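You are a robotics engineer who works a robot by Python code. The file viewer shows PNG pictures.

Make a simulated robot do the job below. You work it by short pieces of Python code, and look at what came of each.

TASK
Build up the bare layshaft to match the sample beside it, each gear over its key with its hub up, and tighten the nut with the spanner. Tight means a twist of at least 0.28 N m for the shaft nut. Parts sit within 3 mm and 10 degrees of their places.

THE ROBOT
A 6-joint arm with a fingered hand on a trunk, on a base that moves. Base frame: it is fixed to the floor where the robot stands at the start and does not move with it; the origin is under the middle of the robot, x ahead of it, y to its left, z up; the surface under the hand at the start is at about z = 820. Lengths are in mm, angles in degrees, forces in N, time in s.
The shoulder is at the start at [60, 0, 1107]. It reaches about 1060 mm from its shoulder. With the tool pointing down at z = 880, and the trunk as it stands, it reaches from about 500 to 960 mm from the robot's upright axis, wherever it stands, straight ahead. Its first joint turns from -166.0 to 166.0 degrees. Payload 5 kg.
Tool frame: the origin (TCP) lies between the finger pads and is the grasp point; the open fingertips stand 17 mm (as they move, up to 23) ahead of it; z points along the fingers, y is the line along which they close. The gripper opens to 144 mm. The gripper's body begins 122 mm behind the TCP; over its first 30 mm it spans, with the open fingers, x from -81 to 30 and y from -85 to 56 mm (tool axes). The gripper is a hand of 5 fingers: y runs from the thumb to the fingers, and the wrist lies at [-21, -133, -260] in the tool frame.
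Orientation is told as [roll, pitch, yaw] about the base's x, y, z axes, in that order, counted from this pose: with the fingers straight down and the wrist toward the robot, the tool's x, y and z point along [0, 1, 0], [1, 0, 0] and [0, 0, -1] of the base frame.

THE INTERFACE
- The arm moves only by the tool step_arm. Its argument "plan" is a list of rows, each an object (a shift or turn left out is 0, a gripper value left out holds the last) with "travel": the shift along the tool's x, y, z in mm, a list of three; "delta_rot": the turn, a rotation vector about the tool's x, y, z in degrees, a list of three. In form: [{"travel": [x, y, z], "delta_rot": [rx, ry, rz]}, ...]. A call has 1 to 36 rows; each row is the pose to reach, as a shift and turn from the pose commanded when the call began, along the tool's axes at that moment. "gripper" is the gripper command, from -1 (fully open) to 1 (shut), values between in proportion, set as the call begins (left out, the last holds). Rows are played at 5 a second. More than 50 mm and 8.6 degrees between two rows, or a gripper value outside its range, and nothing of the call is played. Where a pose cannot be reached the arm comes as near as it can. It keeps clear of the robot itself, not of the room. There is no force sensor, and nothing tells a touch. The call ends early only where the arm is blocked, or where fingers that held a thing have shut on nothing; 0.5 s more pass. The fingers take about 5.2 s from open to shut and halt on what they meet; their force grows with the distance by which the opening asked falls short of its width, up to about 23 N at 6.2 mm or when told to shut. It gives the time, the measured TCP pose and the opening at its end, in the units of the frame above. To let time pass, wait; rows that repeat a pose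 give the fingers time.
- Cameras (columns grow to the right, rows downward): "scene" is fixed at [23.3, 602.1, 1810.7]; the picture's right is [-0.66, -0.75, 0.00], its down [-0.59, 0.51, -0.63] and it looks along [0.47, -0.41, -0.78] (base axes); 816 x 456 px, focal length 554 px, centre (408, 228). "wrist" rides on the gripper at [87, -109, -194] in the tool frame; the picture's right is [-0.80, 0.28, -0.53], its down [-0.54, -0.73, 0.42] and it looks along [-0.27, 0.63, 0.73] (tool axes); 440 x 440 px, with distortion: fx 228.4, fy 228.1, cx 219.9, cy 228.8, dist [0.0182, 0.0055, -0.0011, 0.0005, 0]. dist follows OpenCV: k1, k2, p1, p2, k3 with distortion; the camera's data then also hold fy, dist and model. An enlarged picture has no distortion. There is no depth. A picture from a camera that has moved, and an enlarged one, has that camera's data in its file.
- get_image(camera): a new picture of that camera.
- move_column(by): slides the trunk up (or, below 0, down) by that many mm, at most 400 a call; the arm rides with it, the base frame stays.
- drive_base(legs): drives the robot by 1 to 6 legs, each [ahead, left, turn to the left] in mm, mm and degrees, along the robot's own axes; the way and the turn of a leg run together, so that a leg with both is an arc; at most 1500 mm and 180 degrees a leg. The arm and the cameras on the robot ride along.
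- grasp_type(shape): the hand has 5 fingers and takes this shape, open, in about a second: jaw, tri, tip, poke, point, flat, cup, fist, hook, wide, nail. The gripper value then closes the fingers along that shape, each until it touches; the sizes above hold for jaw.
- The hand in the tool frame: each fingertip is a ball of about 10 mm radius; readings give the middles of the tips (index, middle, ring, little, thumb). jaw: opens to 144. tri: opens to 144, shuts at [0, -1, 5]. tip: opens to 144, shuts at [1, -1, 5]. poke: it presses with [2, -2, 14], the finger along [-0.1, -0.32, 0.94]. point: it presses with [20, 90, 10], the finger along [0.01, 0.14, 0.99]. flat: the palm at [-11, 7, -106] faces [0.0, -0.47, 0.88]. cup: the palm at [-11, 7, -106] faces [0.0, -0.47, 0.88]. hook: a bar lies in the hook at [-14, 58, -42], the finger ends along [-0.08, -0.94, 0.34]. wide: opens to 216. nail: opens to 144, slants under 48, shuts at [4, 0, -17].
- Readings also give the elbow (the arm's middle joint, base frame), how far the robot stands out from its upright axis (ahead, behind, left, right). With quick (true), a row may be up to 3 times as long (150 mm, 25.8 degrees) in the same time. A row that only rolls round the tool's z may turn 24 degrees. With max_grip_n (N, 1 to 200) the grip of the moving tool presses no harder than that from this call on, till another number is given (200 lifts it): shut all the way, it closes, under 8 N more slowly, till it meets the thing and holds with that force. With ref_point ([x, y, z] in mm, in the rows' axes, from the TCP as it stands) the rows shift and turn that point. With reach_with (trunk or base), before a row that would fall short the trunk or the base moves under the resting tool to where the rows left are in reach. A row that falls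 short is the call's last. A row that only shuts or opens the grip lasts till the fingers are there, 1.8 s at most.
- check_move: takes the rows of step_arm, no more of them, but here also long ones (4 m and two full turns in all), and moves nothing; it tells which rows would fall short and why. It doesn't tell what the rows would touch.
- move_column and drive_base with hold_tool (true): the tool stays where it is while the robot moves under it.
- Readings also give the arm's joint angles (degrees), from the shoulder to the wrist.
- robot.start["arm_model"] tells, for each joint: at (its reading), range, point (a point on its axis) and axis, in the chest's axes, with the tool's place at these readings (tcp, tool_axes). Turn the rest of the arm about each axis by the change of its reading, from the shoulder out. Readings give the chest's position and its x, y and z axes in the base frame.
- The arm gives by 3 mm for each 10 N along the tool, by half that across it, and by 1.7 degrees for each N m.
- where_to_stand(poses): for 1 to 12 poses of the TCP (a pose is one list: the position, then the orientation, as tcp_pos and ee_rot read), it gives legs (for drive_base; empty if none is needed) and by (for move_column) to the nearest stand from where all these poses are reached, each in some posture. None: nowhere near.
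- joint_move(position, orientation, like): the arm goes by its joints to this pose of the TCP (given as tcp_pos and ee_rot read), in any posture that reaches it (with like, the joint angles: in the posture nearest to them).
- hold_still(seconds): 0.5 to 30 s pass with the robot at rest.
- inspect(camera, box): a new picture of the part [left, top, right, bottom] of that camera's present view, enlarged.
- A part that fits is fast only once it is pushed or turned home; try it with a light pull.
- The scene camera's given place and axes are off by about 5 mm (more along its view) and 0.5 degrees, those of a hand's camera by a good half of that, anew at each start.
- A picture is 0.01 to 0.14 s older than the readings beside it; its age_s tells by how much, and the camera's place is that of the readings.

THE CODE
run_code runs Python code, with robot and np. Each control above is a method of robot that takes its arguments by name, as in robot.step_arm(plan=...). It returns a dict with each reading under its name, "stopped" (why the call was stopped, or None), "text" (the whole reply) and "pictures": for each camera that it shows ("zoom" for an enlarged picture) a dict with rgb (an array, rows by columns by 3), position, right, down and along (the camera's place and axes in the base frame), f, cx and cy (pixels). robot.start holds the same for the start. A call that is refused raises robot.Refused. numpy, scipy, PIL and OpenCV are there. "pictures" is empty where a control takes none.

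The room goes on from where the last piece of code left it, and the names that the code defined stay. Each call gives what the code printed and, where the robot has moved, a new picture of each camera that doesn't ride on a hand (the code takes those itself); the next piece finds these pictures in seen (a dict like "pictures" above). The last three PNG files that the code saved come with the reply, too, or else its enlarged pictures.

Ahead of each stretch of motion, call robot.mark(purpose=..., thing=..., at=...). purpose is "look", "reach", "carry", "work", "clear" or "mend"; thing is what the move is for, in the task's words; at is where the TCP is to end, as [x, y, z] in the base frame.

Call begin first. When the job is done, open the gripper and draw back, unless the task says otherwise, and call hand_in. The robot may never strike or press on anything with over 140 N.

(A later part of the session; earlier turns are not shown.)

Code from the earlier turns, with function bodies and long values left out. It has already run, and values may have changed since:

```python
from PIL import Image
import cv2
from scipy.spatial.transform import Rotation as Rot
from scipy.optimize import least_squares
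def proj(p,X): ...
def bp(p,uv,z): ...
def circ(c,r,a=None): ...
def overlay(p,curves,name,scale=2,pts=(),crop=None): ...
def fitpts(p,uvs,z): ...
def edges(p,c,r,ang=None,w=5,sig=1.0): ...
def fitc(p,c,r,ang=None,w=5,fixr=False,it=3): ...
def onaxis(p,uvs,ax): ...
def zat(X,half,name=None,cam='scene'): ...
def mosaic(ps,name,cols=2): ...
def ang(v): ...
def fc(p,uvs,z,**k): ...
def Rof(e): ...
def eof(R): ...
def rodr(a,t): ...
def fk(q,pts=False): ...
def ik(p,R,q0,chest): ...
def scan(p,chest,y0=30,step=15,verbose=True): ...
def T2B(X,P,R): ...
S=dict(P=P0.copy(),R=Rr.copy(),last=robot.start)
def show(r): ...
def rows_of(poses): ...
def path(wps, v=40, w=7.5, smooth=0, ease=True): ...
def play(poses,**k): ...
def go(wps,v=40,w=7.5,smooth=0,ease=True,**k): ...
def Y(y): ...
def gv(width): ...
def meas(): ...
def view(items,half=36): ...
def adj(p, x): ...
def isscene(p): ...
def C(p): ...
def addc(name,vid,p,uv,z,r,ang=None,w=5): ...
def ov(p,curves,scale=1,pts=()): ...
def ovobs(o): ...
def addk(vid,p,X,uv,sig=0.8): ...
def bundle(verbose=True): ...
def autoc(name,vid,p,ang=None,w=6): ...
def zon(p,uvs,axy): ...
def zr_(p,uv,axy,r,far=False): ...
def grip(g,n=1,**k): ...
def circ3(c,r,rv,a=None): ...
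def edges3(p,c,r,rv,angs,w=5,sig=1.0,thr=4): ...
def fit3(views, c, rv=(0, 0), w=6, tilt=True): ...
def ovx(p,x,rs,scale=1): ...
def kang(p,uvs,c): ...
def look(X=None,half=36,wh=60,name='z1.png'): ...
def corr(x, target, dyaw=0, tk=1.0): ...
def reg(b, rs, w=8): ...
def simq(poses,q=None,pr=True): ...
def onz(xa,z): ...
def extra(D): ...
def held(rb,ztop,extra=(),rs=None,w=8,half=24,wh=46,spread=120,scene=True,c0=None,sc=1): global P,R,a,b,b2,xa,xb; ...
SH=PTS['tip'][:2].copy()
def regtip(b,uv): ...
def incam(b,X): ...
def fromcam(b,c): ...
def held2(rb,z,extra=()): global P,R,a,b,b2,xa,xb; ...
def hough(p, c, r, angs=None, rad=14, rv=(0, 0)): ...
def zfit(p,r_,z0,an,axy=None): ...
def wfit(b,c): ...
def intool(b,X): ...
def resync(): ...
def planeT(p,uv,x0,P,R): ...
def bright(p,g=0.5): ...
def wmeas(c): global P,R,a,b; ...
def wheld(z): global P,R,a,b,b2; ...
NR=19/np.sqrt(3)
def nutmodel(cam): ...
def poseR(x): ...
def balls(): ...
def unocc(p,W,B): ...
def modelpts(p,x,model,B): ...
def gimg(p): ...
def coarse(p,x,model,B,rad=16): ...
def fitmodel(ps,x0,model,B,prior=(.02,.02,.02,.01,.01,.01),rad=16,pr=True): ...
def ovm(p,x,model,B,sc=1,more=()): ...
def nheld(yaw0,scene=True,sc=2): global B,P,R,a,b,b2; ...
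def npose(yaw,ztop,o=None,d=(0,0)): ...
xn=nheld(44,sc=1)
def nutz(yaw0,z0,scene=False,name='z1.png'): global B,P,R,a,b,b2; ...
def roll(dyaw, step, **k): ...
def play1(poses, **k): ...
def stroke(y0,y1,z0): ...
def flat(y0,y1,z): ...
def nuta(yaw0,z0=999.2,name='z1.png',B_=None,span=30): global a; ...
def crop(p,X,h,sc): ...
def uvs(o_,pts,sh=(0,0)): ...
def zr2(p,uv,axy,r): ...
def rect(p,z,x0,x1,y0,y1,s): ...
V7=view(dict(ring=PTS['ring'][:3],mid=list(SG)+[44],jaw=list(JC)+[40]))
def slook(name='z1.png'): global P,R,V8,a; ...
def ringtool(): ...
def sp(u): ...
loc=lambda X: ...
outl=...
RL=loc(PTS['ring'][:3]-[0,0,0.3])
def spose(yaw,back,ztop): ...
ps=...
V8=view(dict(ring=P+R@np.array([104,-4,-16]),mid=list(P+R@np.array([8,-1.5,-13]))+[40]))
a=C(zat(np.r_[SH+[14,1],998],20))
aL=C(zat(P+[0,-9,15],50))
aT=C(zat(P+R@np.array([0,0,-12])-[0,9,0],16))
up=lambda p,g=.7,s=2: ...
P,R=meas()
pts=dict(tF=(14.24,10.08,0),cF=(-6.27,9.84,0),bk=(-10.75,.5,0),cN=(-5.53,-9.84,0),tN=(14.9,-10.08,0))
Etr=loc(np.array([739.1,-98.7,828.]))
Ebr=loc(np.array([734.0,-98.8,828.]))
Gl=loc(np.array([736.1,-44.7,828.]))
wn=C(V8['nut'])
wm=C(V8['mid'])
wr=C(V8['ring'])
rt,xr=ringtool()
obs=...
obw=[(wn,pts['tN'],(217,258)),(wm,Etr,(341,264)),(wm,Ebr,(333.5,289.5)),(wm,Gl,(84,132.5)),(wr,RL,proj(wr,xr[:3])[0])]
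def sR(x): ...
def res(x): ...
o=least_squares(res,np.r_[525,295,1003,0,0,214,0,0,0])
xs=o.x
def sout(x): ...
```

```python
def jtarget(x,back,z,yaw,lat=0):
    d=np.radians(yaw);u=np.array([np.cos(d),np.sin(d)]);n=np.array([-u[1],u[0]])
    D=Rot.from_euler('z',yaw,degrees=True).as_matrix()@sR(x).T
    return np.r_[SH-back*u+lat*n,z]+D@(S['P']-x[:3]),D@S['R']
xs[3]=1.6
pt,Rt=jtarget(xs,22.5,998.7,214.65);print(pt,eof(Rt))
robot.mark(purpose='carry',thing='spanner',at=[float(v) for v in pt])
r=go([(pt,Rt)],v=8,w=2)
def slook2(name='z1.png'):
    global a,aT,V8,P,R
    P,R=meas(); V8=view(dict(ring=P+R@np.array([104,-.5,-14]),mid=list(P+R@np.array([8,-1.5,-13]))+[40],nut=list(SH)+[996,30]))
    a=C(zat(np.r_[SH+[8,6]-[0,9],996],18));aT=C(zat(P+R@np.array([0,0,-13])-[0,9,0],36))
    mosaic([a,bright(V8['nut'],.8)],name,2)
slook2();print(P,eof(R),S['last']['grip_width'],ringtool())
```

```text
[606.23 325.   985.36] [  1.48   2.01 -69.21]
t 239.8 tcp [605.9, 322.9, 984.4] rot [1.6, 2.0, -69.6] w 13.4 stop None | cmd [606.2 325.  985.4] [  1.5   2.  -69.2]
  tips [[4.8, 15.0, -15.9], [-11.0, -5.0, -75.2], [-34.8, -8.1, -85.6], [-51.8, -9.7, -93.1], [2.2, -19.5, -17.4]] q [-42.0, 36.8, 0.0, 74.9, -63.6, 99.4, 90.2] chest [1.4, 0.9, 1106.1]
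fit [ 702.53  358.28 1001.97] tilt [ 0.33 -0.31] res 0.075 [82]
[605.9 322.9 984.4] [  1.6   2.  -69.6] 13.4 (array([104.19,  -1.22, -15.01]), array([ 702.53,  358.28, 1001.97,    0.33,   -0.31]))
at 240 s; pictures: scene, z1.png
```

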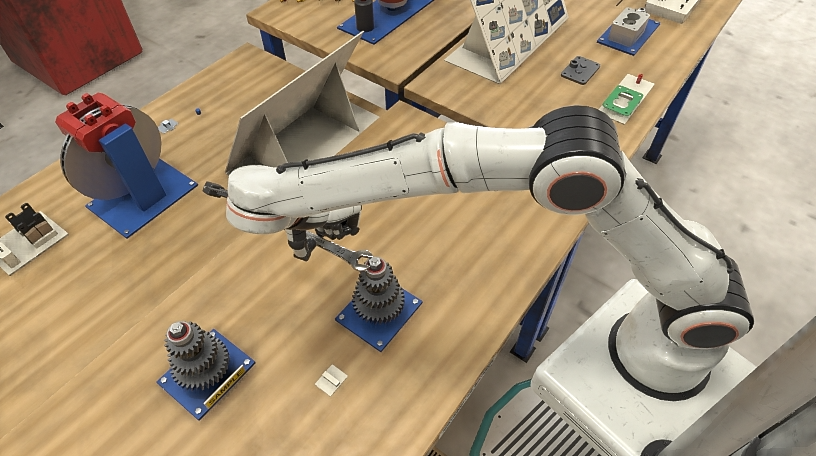

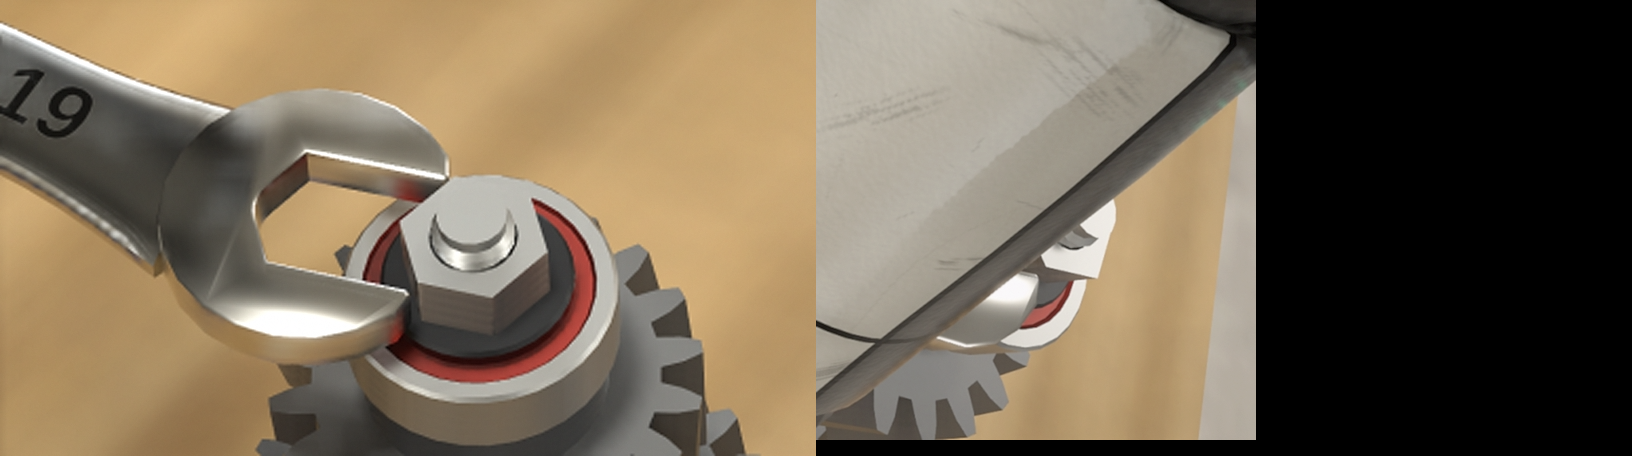

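```python
Image.fromarray(np.asarray(a['rgb']).astype(np.uint8)).resize((1632,912),Image.BICUBIC).save('z1.png')
Image.fromarray(np.asarray(V8['nut']['rgb']).astype(np.uint8)[160:380,100:320]).resize((880,880),Image.BICUBIC).save('z2.png')
wn=C(V8['nut'])
cs=np.array([np.r_[SH+NR*np.array([np.cos(t),np.sin(t)]),998.27] for t in np.radians(34.63+60*np.arange(6))])
print((proj(wn,cs)-[100,160])*4);print(proj(a,cs)*2)
```

```text
[[377.82 142.63]
 [509.15 437.1 ]
 [715.43 484.88]
 [783.49 245.03]
 [654.77 -34.88]
 [455.35 -89.19]]
[[ 799.36  443.58]
 [ 835.43  565.07]
 [ 984.18  595.59]
 [1095.28  503.9 ]
 [1057.62  383.2 ]
 [ 910.44  353.39]]
at 240 s; pictures: z1.png, z2.png
```

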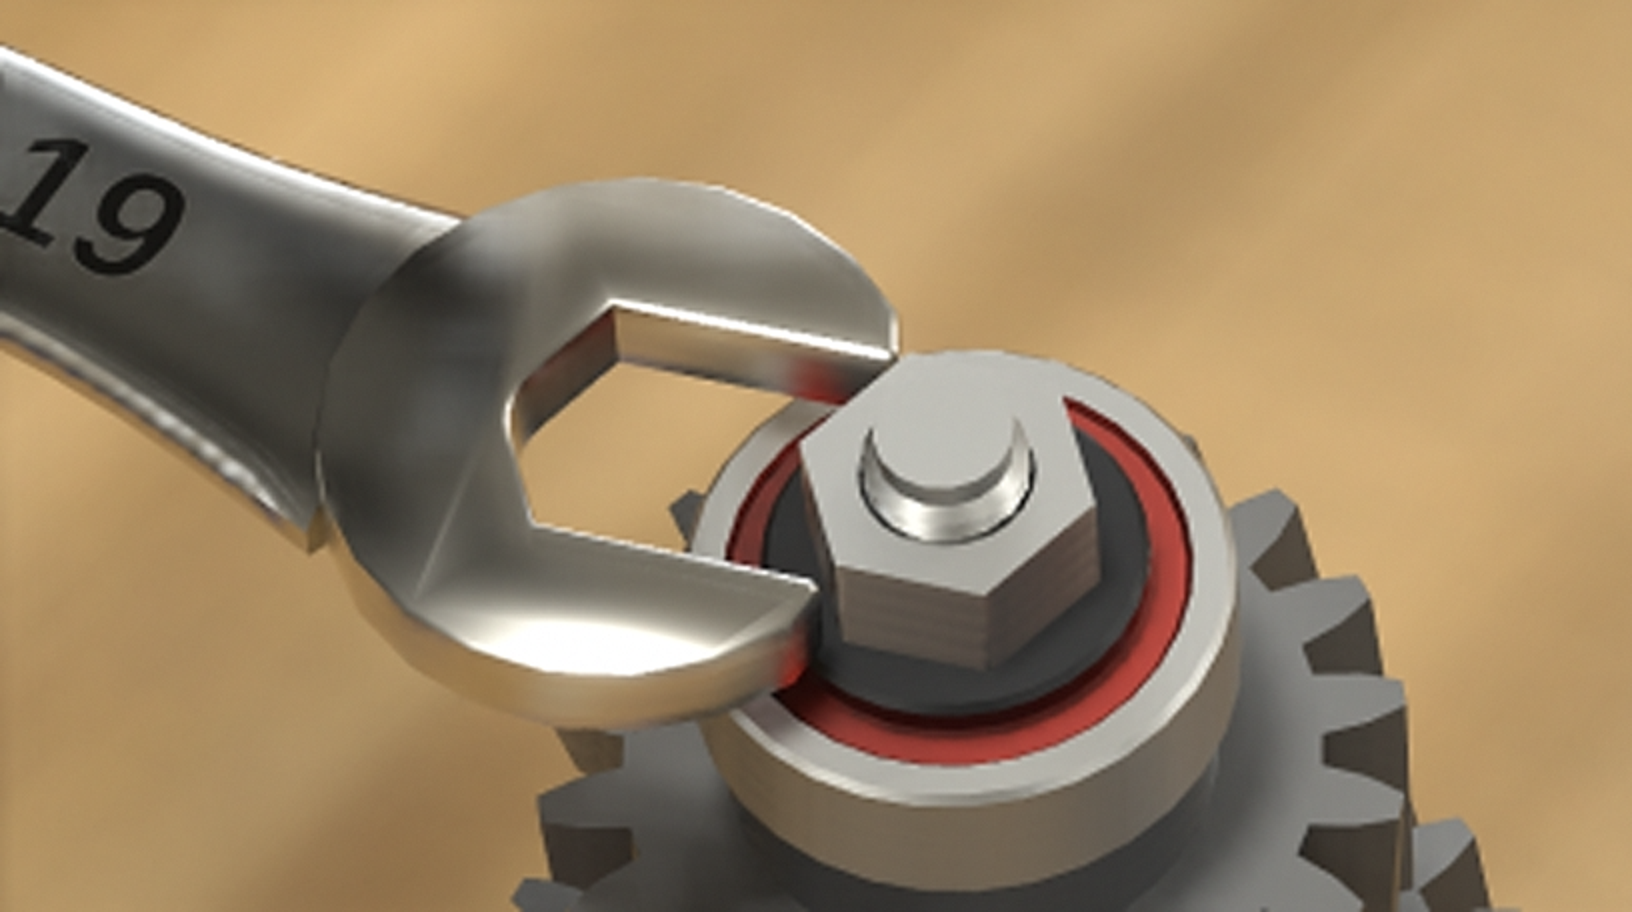

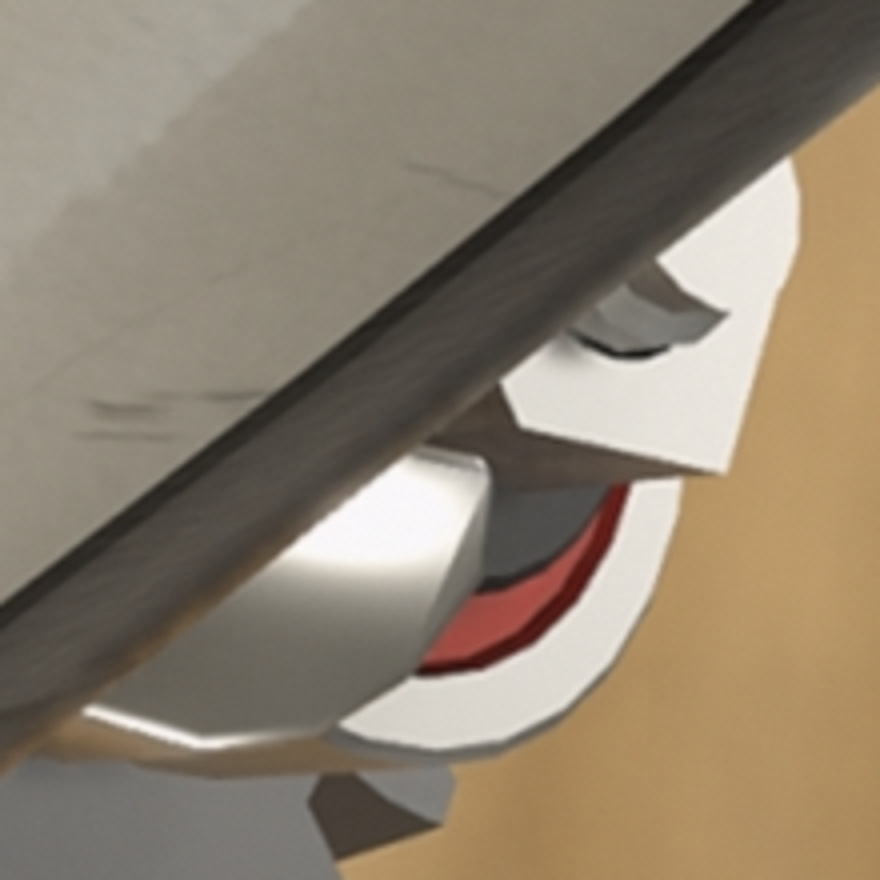

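```python
wr=C(V8['ring']);rt,xr=ringtool()
h=lambda u:np.array(u)/2.;g=lambda u:np.array(u)/4.+[100,160]
obs=[(a,pts['cF'],h((614,305))),(a,pts['tF'],h((893,358))),(a,pts['bk'],h((509,410))),(a,pts['cN'],h((533,521))),(a,pts['tN'],h((812,577)))]
obw=[(wn,pts['tN'],g((482,457))),(wr,RL,proj(wr,xr[:3])[0])]
def res(x):
    r=[]
    for p,X,u in obs:
        W=x[:3]+sR(x)@np.array(X);r+=list((proj(p,W)[0]-u)*((W-p['position'])@p['along'])/p['f'])
    for (p,X,u),wt in zip(obw,(1.5,.4)):
        W=x[:3]+sR(x)@np.array(X)+x[6:9];r+=list(wt*(proj(p,W)[0]-u)*((W-p['position'])@p['along'])/p['f'])
    for X,u in ((cs[1],g((521,428))),(cs[2],g((725,472)))):
        W=X+x[6:9];p=wn;r+=list((proj(p,W)[0]-u)*((W-p['position'])@p['along'])/p['f'])
    return np.r_[r,x[6:9]*.1,x[3]*.2,(x[4]-.4)*.2]
o=least_squares(res,np.r_[515,288,999,0,0,214,0,0,0]);print(o.x,o.fun.round(1));xs=o.x
u_=np.array([np.cos(np.radians(214.65)),np.sin(np.radians(214.65))]);n_=np.array([-u_[1],u_[0]])
print('back',-(xs[:2]-SH)@u_,'lat',(xs[:2]-SH)@n_)
for p in (a,wn):
    d=np.r_[SH,998]-p['position'];print(d[:2]@u_/-d[2],d[:2]@n_/-d[2])
```

```text
fit [ 702.53  358.28 1001.97] tilt [ 0.33 -0.31] res 0.075 [82]
[514.83 288.38 997.05  -0.8   -1.1  213.62  -0.55  -1.21  -0.32] [-0.   0.1 -0.5  0.1  0.4 -1.1  0.3  0.1 -0.1  0.4 -0.1  0.1 -0.1  0.2
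  0.  -0.2  0.1 -0.  -0.1 -0.1 -0.  -0.2 -0.3]
back 21.681667025785828 lat -0.5554388641182048
-0.24545940730282784 0.665293269500579
1.1809420118216052 0.30452257118639275
at 240 s; pictures: none, as the robot has not moved
```

```python
x_=xs.copy();x_[3]=-.2;x_[4]=0;x_[5]=213.9
w1=jtarget(x_,20.5,997.9,214.65,-.1);w2=jtarget(x_,0.3,997.9,214.65,-.1)
print(w1[0],w2[0],eof(w2[1]))
robot.mark(purpose='work',thing='spanner onto the shaft nut',at=[float(v) for v in w2[0]])
poses=[w1]+[(w1[0]+(w2[0]-w1[0])*s,w2[1]) for s in (.1,.22,.38,.56,.74,.9,1)]
r=play(poses)
slook2();print(P,eof(R),S['last']['grip_width'],ringtool())
```

```text
[605.05 325.11 986.29] [588.44 313.63 986.29] [  1.53   1.82 -68.46]
t 241.9 tcp [589.0, 313.3, 986.4] rot [1.6, 2.0, -68.5] w 13.3 stop None | cmd [588.4 313.6 986.3] [  1.5   1.8 -68.5]
  tips [[4.2, 15.4, -16.2], [-11.0, -5.0, -75.2], [-34.8, -8.1, -85.6], [-51.8, -9.7, -93.1], [4.0, -20.0, -17.7]] q [-42.4, 33.2, 0.0, 80.5, -62.9, 96.9, 91.9] chest [1.6, 1.0, 1106.1]
fit [ 685.98  351.99 1002.9 ] tilt [ 0.02 -0.68] res 0.082 [84]
[589.  313.3 986.4] [  1.6   2.  -68.5] 13.3 (array([104.89,  -1.28, -14.01]), array([ 685.98,  351.99, 1002.9 ,    0.02,   -0.68]))
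at 242 s; pictures: scene, z1.png
```

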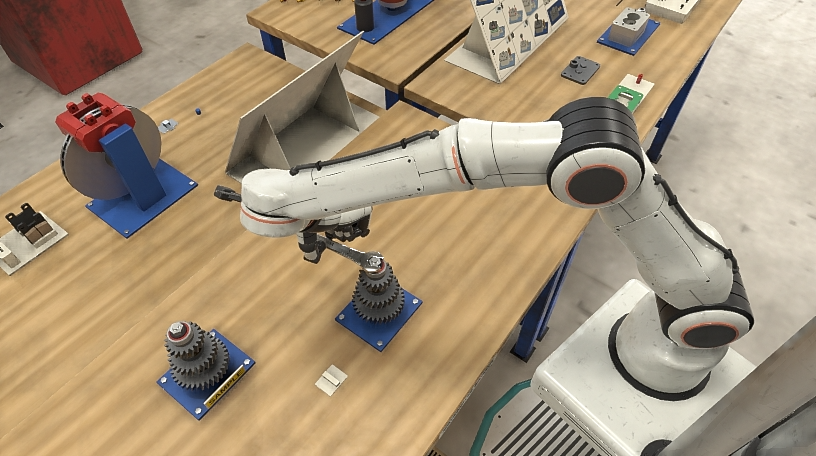

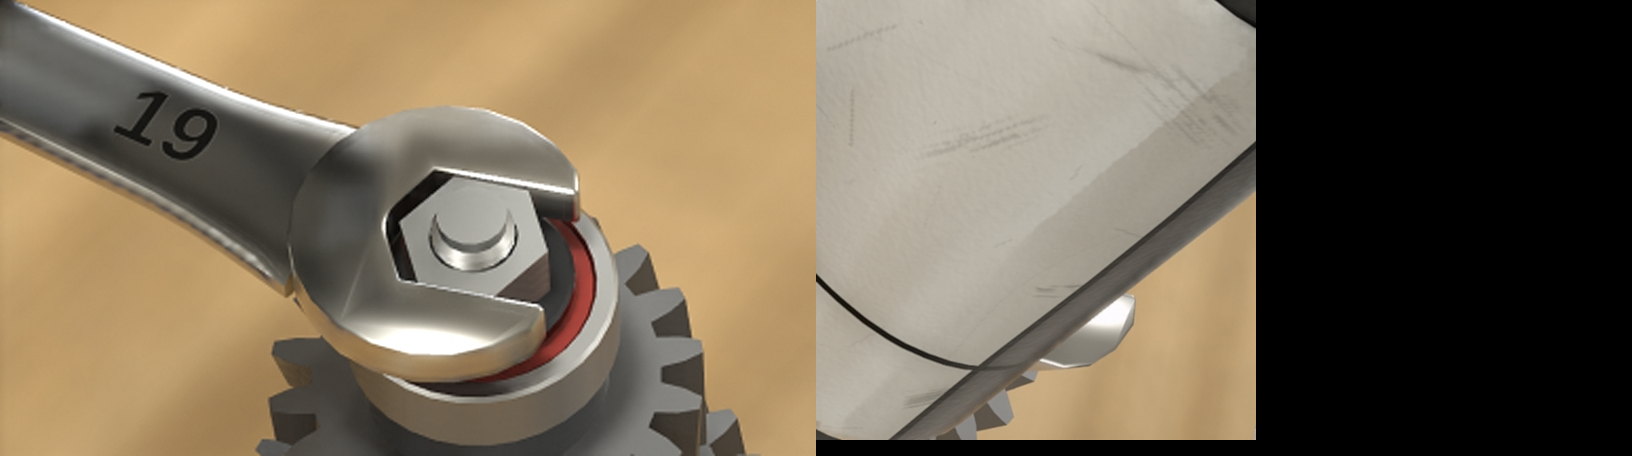

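```python
def jawmodel(cam):
    X=[];T=[];c=[np.array(pts[k],float) for k in ('tF','cF','bk','cN','tN')]
    for i,n in zip(range(4),(16,6,6,16)):
        for s in np.linspace(.1,.9,n): X.append(c[i]*(1-s)+c[i+1]*s);T.append(c[i+1]-c[i])
    T=np.array(T);return np.array(X),T/np.linalg.norm(T,axis=1)[:,None]
def nuttop(cam):
    # nut frame with a corner along +x (out of the jaw); only the four free flats
    X=[];T=[];c=[NR*np.array([np.cos(t),np.sin(t),0]) for t in np.radians(np.arange(0,361,60))]
    for i in (0,2,3,5):
        for s in np.linspace(.12,.88,10): X.append(c[i]*(1-s)+c[i+1]*s);T.append(c[i+1]-c[i])
    T=np.array(T);return np.array(X),T/np.linalg.norm(T,axis=1)[:,None]
LOG=[]
def sm(th,name='z1.png'):
    global a,V8,P,R,xj,xn
    P,R=meas(); V8=view(dict(ring=P+R@np.array([104.5,-1,-14])))
    a=C(zat(np.r_[SH-[0,9],996],20)); B=[np.r_[SH,1000,6.2]]
    xj=fitmodel([a],np.r_[SH,998.5,0,0,214.65-th],jawmodel,B,(.02,.02,30,30,30,.01),rad=12,pr=False)
    ys=214.65-th+np.arange(-2,14,1.); sc=[coarse(a,np.r_[SH,998.2,0,0,y],nuttop,B,2)[1] for y in ys]
    xn=fitmodel([a],np.r_[SH,998.2,0,0,ys[int(np.argmax(sc))]],nuttop,B,(30,30,.02,30,30,.01),rad=2,pr=False)
    rt,xr=ringtool();ra=np.degrees(np.arctan2(*(xr[:2]-SH)[::-1]));tp=np.array(S['last']['fingertips'])
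    e=S['R'].T@(P-S['P'])
    LOG.append(np.r_[th,214.65-xn[5],214.65-xj[5],22.05-ra,e,eof(R)[2]-eof(S['R'])[2],rt,tp[0,1],tp[4,1],xn[2]])
    print('cmd,nut,jaw,ring',LOG[-1][:4].round(2),'lag',e.round(1),'dyaw',LOG[-1][7].round(2),'ring in tool',rt.round(1),'tips',tp[0],tp[4],'nutz',xn[2].round(2),'jaw off',(sR(xj).T@np.r_[xj[:2]-SH,0]).round(1))
    if name: mosaic([ovm(a,xj,jawmodel,B),ovm(a,xn,nuttop,B)],name,2)
sm(0,'z0.png')
P0s=S['P']+np.r_[u_*.9,-.6];R0s=S['R'].copy()
def swing(th):
    D=Rot.from_euler('z',-th,degrees=True).as_matrix();c=np.r_[SH,0];return c+D@(P0s-c),D@R0s
robot.mark(purpose='work',thing='tighten the shaft nut with the spanner',at=[float(v) for v in swing(9)[0]])
r=play([swing(t) for t in (1.5,4,6.5,9)]);sm(9)
```

```text
fit [ 685.84  352.18 1003.32] tilt [ 0.18 -0.74] res 0.079 [84]
cmd,nut,jaw,ring [ 0.   -0.37 -1.53 -0.06] lag [ 0.4  0.5 -0.1] dyaw -0.04 ring in tool [104.8  -1.5 -14.4] tips [  4.2  15.4 -16.2] [  4.  -20.  -17.7] nutz 998.36 jaw off [-0.2  0.   0. ]
t 243.0 tcp [593.1, 297.6, 987.6] rot [1.4, 1.9, -77.8] w 11.1 stop None | cmd [592.5 298.5 985.7] [  1.5   1.8 -77.5]
  tips [[5.6, 14.7, -16.4], [-12.6, -4.6, -76.7], [-34.7, -8.1, -86.2], [-52.0, -9.4, -95.6], [4.2, -21.3, -16.8]] q [-40.8, 35.2, 0.0, 77.3, -63.4, 103.3, 94.1] chest [1.7, 1.1, 1106.1]
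fit [ 694.75  321.9  1002.75] tilt [-0.87 -0.57] res 0.072 [87]
cmd,nut,jaw,ring [9.   5.28 6.83 8.85] lag [ 0.5  1.  -1.9] dyaw -0.34 ring in tool [105.3  -3.2 -12.8] tips [  5.6  14.7 -16.4] [  4.2 -21.3 -16.8] nutz 998.32 jaw off [-1.6  0.1 -0. ]
at 243 s; pictures: scene, z0.png, z1.png
```

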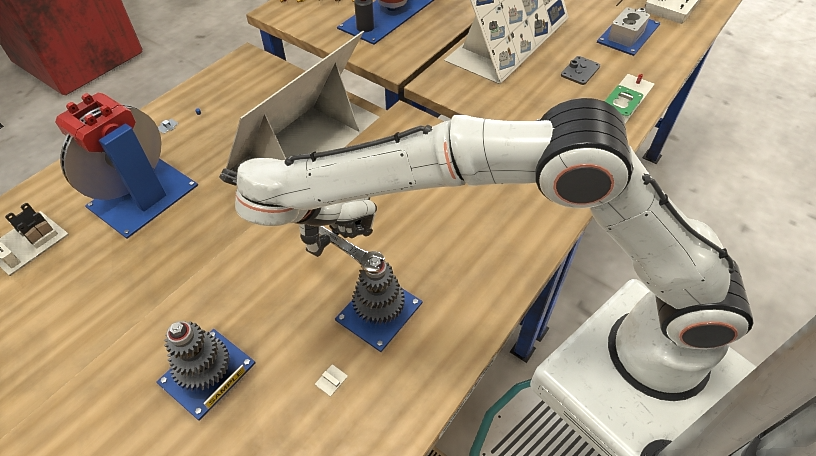

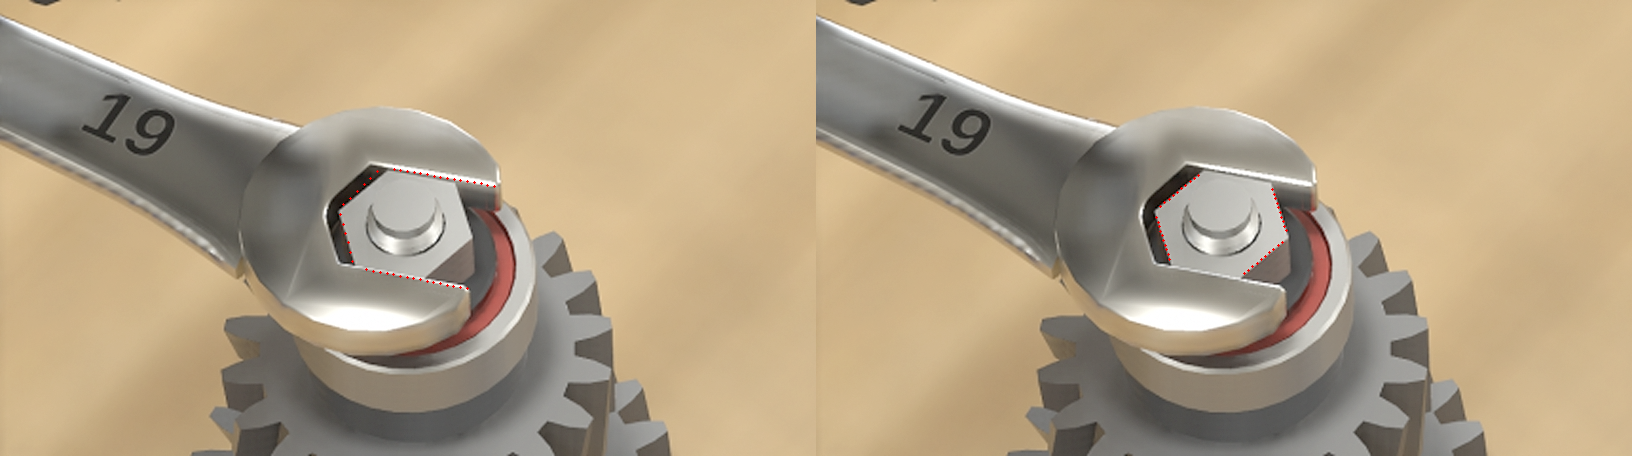

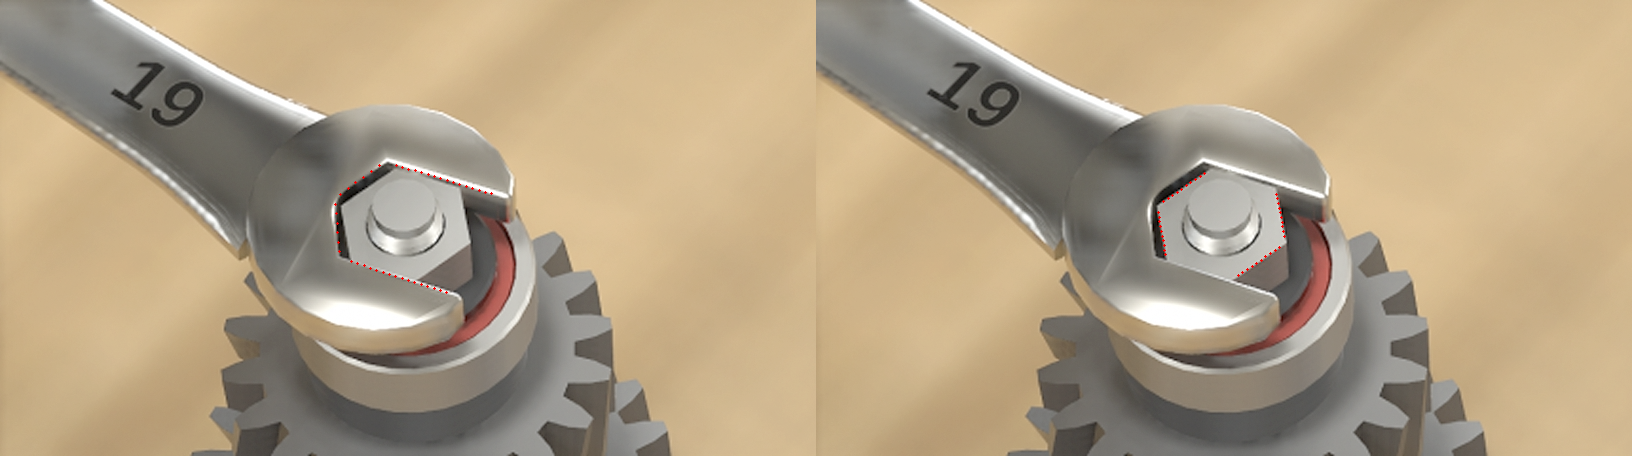

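```python
th=9;P0s[2]-=.5
for k in range(4):
    robot.mark(purpose='work',thing='tighten the shaft nut with the spanner',at=[float(v) for v in swing(th+6)[0]])
    r=play([swing(th+d) for d in (2,4,6)]);th+=6;sm(th)
    if r['stopped'] or th-LOG[-1][1]>5.3 or th-LOG[-1][3]>1.3: break
```

```text
t 244.0 tcp [594.4, 286.0, 985.1] rot [1.2, 2.0, -83.5] w 11.2 stop None | cmd [594.3 288.4 985.2] [  1.5   1.8 -83.5]
  tips [[5.6, 14.7, -16.4], [-12.6, -5.1, -76.4], [-34.5, -8.6, -86.2], [-52.0, -10.0, -95.4], [3.9, -20.7, -18.3]] q [-39.5, 36.5, 0.0, 75.3, -63.6, 107.2, 95.5] chest [1.8, 1.1, 1106.1]
fit [697.89 299.39 999.29] tilt [-0.99  0.48] res 0.067 [87]
cmd,nut,jaw,ring [15.   11.56 12.94 15.28] lag [-0.2  2.4  0. ] dyaw -0.04 ring in tool [105.4  -2.  -11.6] tips [  5.6  14.7 -16.4] [  3.9 -20.7 -18.3] nutz 998.29 jaw off [-1.7  0.1 -0. ]
t 245.0 tcp [594.8, 276.4, 983.5] rot [1.4, 1.7, -89.6] w 11.3 stop None | cmd [595.1 278.2 985.2] [  1.5   1.8 -89.5]
  tips [[5.6, 14.7, -16.4], [-12.6, -5.1, -76.4], [-34.5, -8.6, -86.2], [-52.0, -10.0, -95.4], [3.9, -20.7, -18.3]] q [-38.4, 37.8, 0.0, 73.5, -64.1, 111.2, 97.5] chest [1.9, 1.1, 1106.1]
fit [700.18 278.2  998.09] tilt [-0.61  0.94] res 0.073 [89]
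cmd,nut,jaw,ring [21.   17.24 18.34 21.32] lag [-0.4  1.9  1.6] dyaw -0.14 ring in tool [105.4  -2.7 -11.3] tips [  5.6  14.7 -16.4] [  3.9 -20.7 -18.3] nutz 998.26 jaw off [-1.9  0.1 -0. ]
t 246.1 tcp [594.5, 267.7, 985.7] rot [1.6, 1.7, -95.6] w 11.4 stop None | cmd [594.9 268.  985.2] [  1.5   1.8 -95.5]
  tips [[5.6, 14.7, -16.4], [-12.6, -5.1, -76.4], [-34.5, -8.6, -86.2], [-52.0, -10.0, -95.4], [3.3, -20.8, -17.6]] q [-37.2, 38.6, 0.0, 72.0, -64.0, 114.6, 99.5] chest [1.8, 1.1, 1106.1]
fit [698.94 258.74 999.25] tilt [-0.47  0.96] res 0.082 [90]
cmd,nut,jaw,ring [27.   22.91 23.91 26.83] lag [-0.3  0.3 -0.5] dyaw -0.14 ring in tool [105.3  -3.6 -11.1] tips [  5.6  14.7 -16.4] [  3.3 -20.8 -17.6] nutz 998.25 jaw off [-1.7  0.1 -0. ]
t 247.1 tcp [592.9, 257.8, 985.2] rot [1.5, 1.5, -101.7] w 11.5 stop None | cmd [593.5 257.8 985.2] [   1.5    1.8 -101.5]
  tips [[5.6, 14.7, -16.4], [-12.6, -5.1, -76.4], [-34.5, -8.6, -86.2], [-52.0, -10.0, -95.4], [2.5, -21.3, -16.3]] q [-35.9, 39.6, 0.0, 70.4, -64.1, 118.6, 101.0] chest [1.7, 1.0, 1106.1]
fit [696.61 239.21 998.51] tilt [-0.16  0.89] res 0.071 [90]
cmd,nut,jaw,ring [33.   28.55 28.13 32.4 ] lag [-0.6  0.2 -0. ] dyaw -0.24 ring in tool [104.9  -4.4 -11. ] tips [  5.6  14.7 -16.4] [  2.5 -21.3 -16.3] nutz 998.23 jaw off [-1.9  0.2 -0. ]
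at 247 s; pictures: scene, z1.png
```

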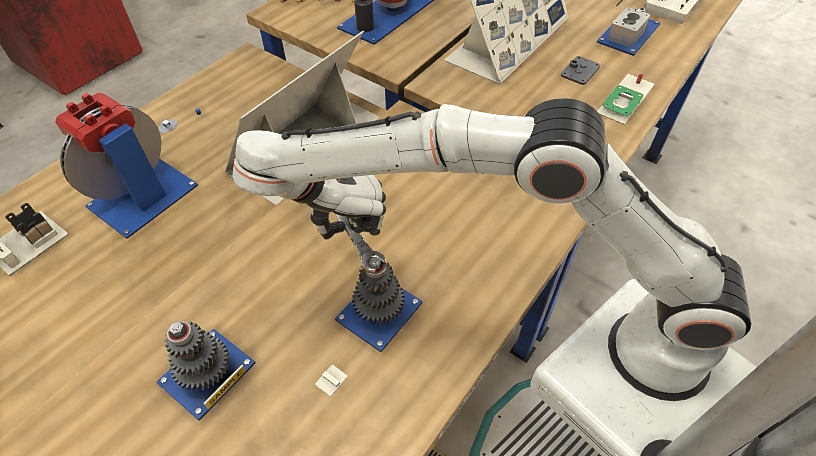

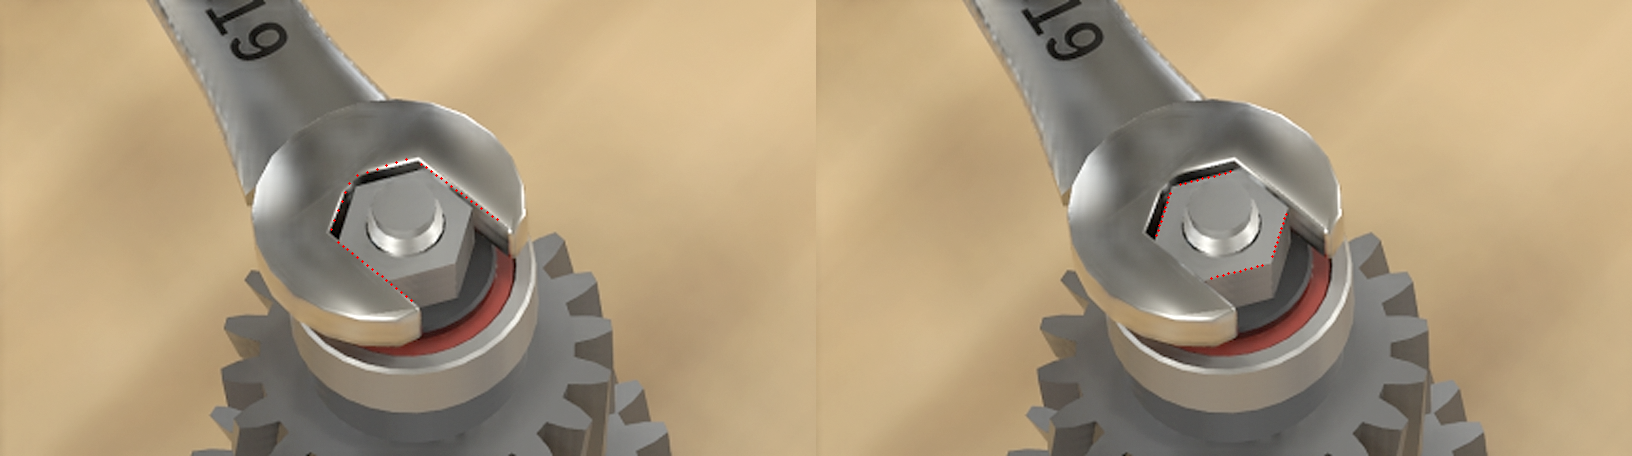

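```python
for k in range(4):
    l0=th-LOG[-1][1]
    robot.mark(purpose='work',thing='tighten the shaft nut with the spanner',at=[float(v) for v in swing(th+6)[0]])
    r=play([swing(th+d) for d in (2,4,6)]);th+=6;sm(th)
    if r['stopped'] or th-LOG[-1][1]>min(6,l0+1) or th-LOG[-1][3]>2: break
```

```text
t 248.1 tcp [591.4, 248.2, 985.1] rot [1.6, 1.6, -107.4] w 11.5 stop None | cmd [591.2 247.9 985.2] [   1.5    1.8 -107.5]
  tips [[5.1, 12.6, -15.7], [-12.6, -5.1, -76.4], [-34.5, -8.6, -86.2], [-52.0, -10.0, -95.4], [2.5, -21.3, -16.3]] q [-34.7, 40.2, 0.0, 69.5, -63.8, 121.5, 103.3] chest [1.9, 1.0, 1106.1]
fit [690.64 221.52 998.24] tilt [-0.23  0.94] res 0.075 [90]
cmd,nut,jaw,ring [39.   33.53 39.87 37.68] lag [ 0.1 -0.4  0.1] dyaw 0.06 ring in tool [104.9  -5.7 -10.4] tips [  5.1  12.6 -15.7] [  2.5 -21.3 -16.3] nutz 998.24 jaw off [-1.6 -0.2  0. ]
at 248 s; pictures: scene, z1.png
```

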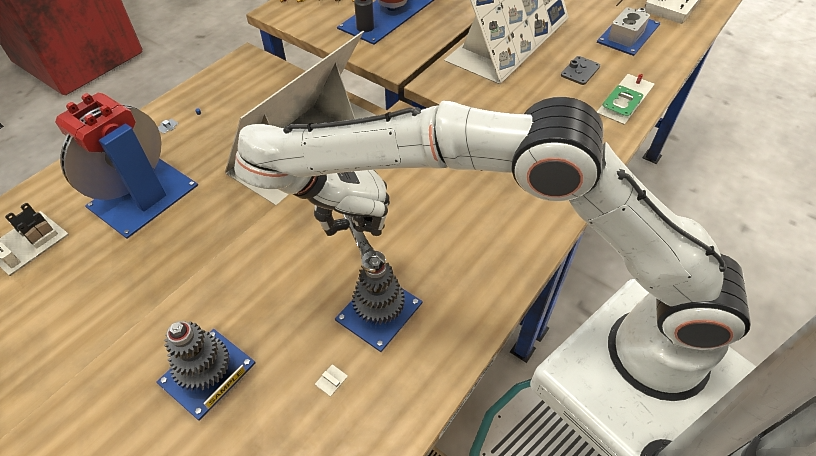

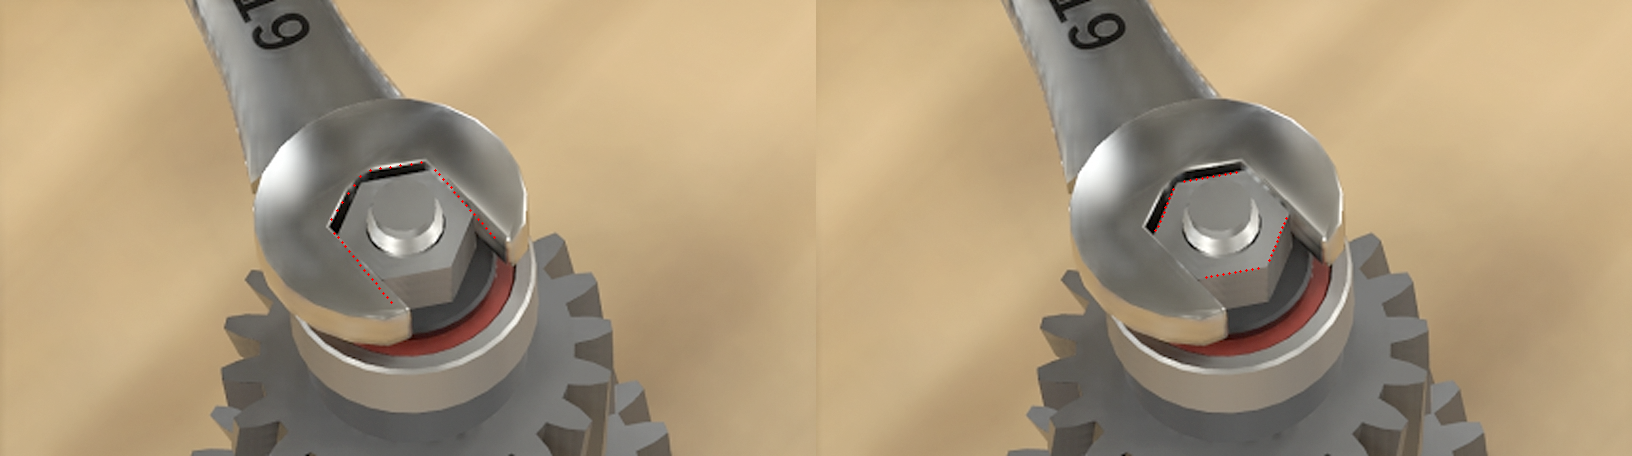

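```python
robot.mark(purpose='work',thing='tighten the shaft nut with the spanner',at=[float(v) for v in swing(th+4)[0]])
r=play([swing(th+d) for d in (1.4,2.8,4)]);th+=4;sm(th)
```

```text
t 249.1 tcp [589.2, 241.1, 985.7] rot [1.6, 1.7, -111.5] w 11.5 stop None | cmd [589.  241.4 985.2] [   1.5    1.8 -111.5]
  tips [[5.1, 12.6, -15.7], [-12.6, -5.1, -76.4], [-34.5, -8.6, -86.2], [-52.0, -10.0, -95.4], [2.5, -21.3, -16.3]] q [-33.8, 40.3, 0.0, 69.3, -63.4, 123.3, 105.1] chest [1.8, 1.0, 1106.1]
fit [ 686.25  212.88 1013.13] tilt [  0.47 -12.43] res 0.048 [30]
cmd,nut,jaw,ring [43.   37.99 43.6  40.41] lag [ 0.3  0.2 -0.5] dyaw -0.04 ring in tool [100.5 -10.5 -24.7] tips [  5.1  12.6 -15.7] [  2.5 -21.3 -16.3] nutz 998.24 jaw off [-1.5 -0.2  0. ]
at 249 s; pictures: scene, z1.png
```

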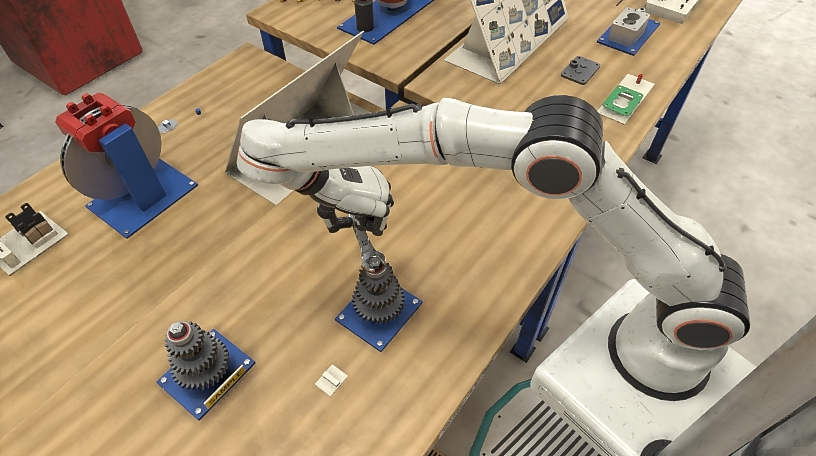

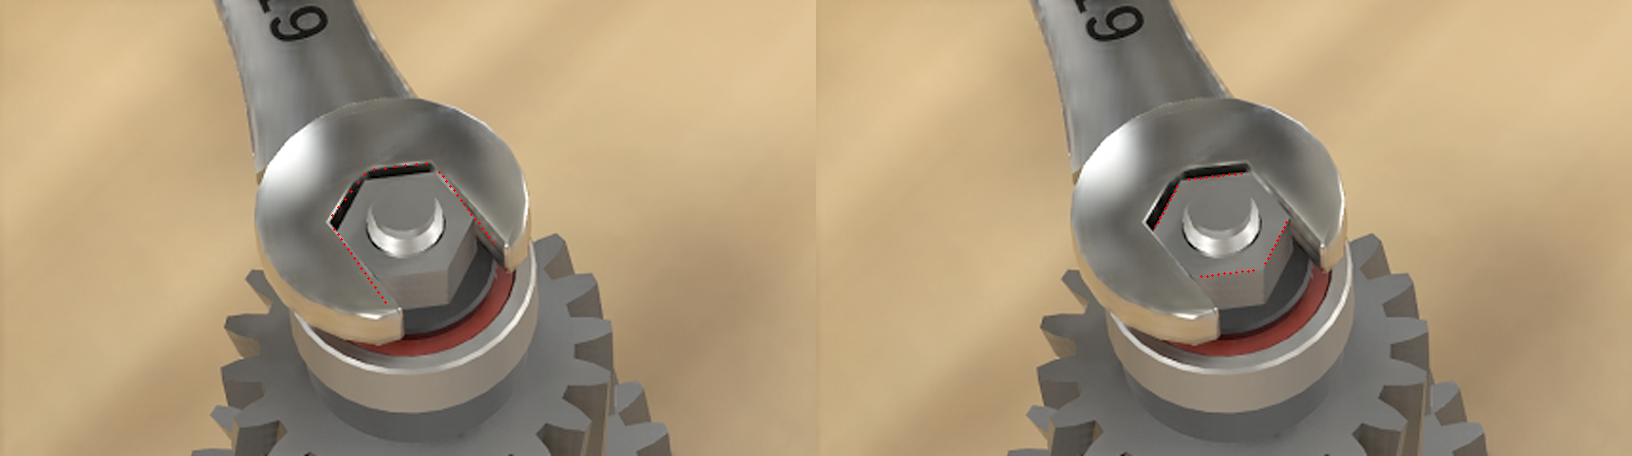

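```python
def ringtool():
    q=C(V8['ring']);c=P+R@np.array([105,-5,-11]);x=fit3([(q,10.67,0,None)],bp(q,hough(q,c,10.67,rad=50),c[2]),w=4);return intool(q,x),x
for k in range(3):
    l0=th-LOG[-1][1]
    robot.mark(purpose='work',thing='tighten the shaft nut with the spanner',at=[float(v) for v in swing(th+6)[0]])
    r=play([swing(th+d) for d in (2,4,6)]);th+=6;sm(th)
    if r['stopped'] or th-LOG[-1][1]>min(6.8,l0+1.3): break
mosaic([V8['full'],V8['ring']],'z2.png')
```

```text
t 250.2 tcp [585.0, 231.5, 986.1] rot [1.5, 1.5, -117.6] w 10.0 stop None | cmd [584.9 232.  985.2] [   1.5    1.8 -117.5]
  tips [[5.1, 12.6, -15.7], [-11.7, -5.1, -74.8], [-35.6, -8.5, -85.8], [-52.1, -11.3, -93.7], [2.8, -21.6, -17.0]] q [-32.5, 40.6, 0.0, 68.8, -62.7, 126.0, 107.6] chest [1.9, 1.1, 1106.1]
fit [679.77 189.13 998.09] tilt [0.09 1.24] res 0.079 [90]
cmd,nut,jaw,ring [49.   43.37 46.31 47.41] lag [ 0.3  0.4 -0.9] dyaw -0.14 ring in tool [104.7  -6.7  -9.2] tips [  5.1  12.6 -15.7] [  2.8 -21.6 -17. ] nutz 998.2 jaw off [-1.5 -0.  -0. ]
t 251.2 tcp [581.1, 223.7, 987.4] rot [1.8, 1.8, -123.6] w 10.1 stop None | cmd [579.9 223.1 985.2] [   1.5    1.8 -123.5]
  tips [[5.1, 12.6, -15.7], [-11.7, -5.1, -74.8], [-34.6, -8.7, -84.8], [-52.1, -11.3, -93.7], [3.0, -21.0, -17.2]] q [-31.2, 40.4, 0.0, 69.0, -61.5, 127.9, 110.7] chest [1.8, 1.1, 1106.1]
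fit [669.78 171.28 998.19] tilt [0.2  0.97] res 0.084 [89]
cmd,nut,jaw,ring [55.   49.08 51.43 53.22] lag [ 0.7 -1.3 -2.2] dyaw -0.14 ring in tool [104.5  -6.8  -9.7] tips [  5.1  12.6 -15.7] [  3.  -21.  -17.2] nutz 998.18 jaw off [-1.6 -0.1 -0. ]
t 252.3 tcp [575.2, 214.1, 985.4] rot [1.3, 1.8, -129.5] w 10.4 stop None | cmd [573.9 214.7 985.2] [   1.5    1.8 -129.5]
  tips [[5.1, 12.6, -15.7], [-11.7, -5.1, -74.8], [-34.6, -8.7, -84.8], [-52.1, -11.3, -93.7], [2.3, -20.8, -16.5]] q [-29.7, 40.3, 0.0, 69.3, -59.8, 129.5, 113.8] chest [1.8, 1.1, 1106.1]
fit [658.34 152.45 995.82] tilt [0.52 1.42] res 0.075 [89]
cmd,nut,jaw,ring [61.   55.28 53.5  59.46] lag [ 1.4 -0.3 -0.2] dyaw -0.04 ring in tool [104.3  -6.3  -9.6] tips [  5.1  12.6 -15.7] [  2.3 -20.8 -16.5] nutz 998.14 jaw off [-1.8 -0.2  0. ]
at 252 s; pictures: scene, z1.png, z2.png
```

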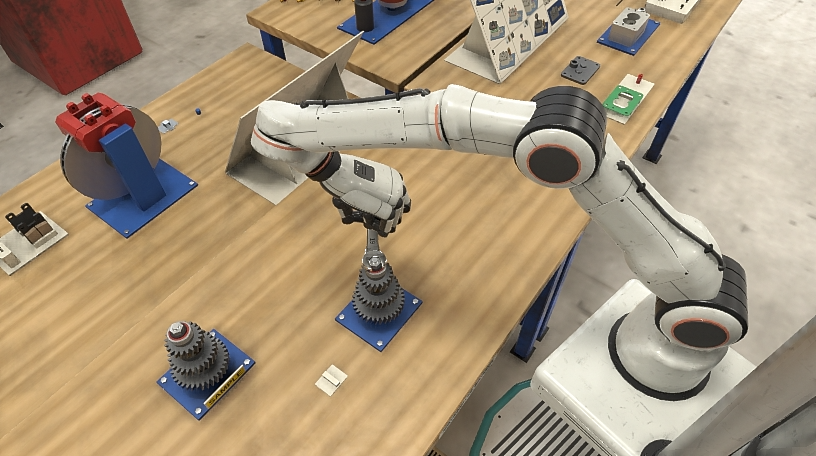

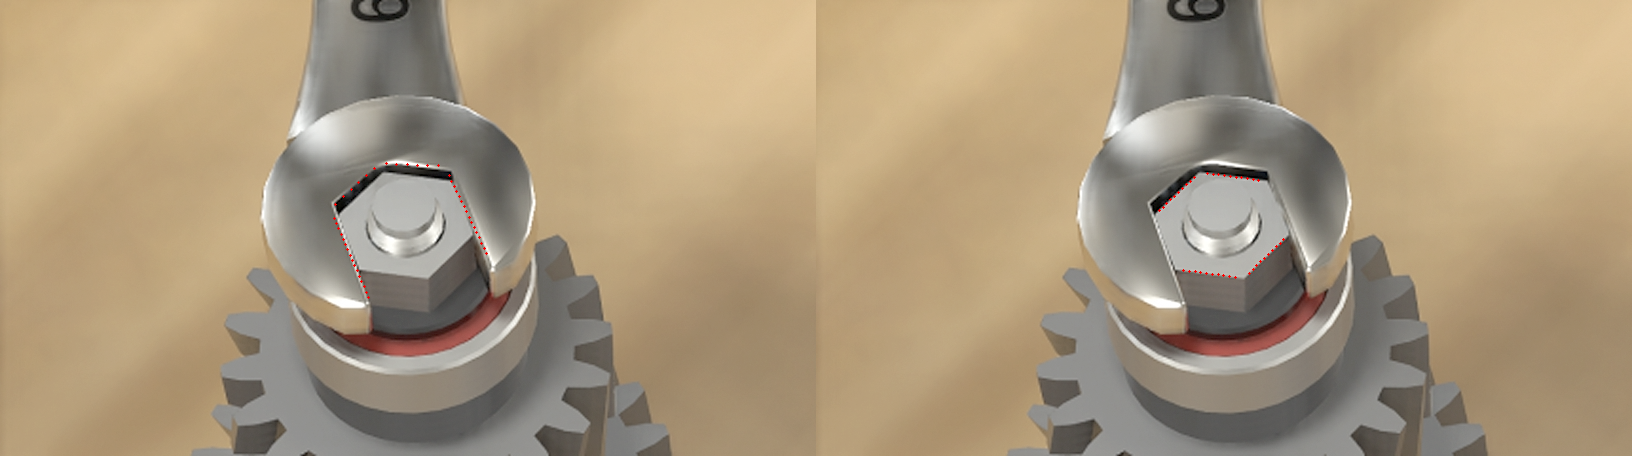

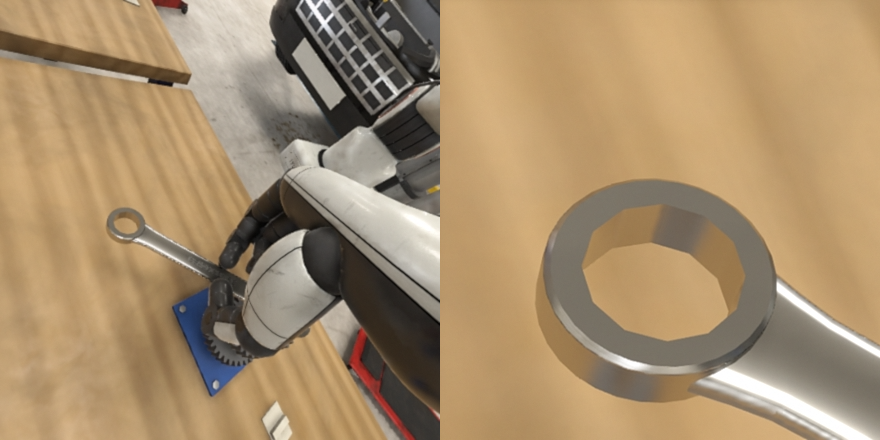

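```python
V9=view(dict(mid=list(P+R@np.array([8,-1.5,-13]))+[40]))
aG=C(zat(P+R@np.array([0,0,-13])-[0,9,0],20))
mosaic([bright(wm,.6),bright(V9['mid'],.6)],'z1.png',2)
Image.open('z1.png').resize((1760,880),Image.BICUBIC).save('z1.png')
mosaic([bright(aG,.6)],'z2.png',1)
```

```text
at 252 s; pictures: z1.png, z2.png
```

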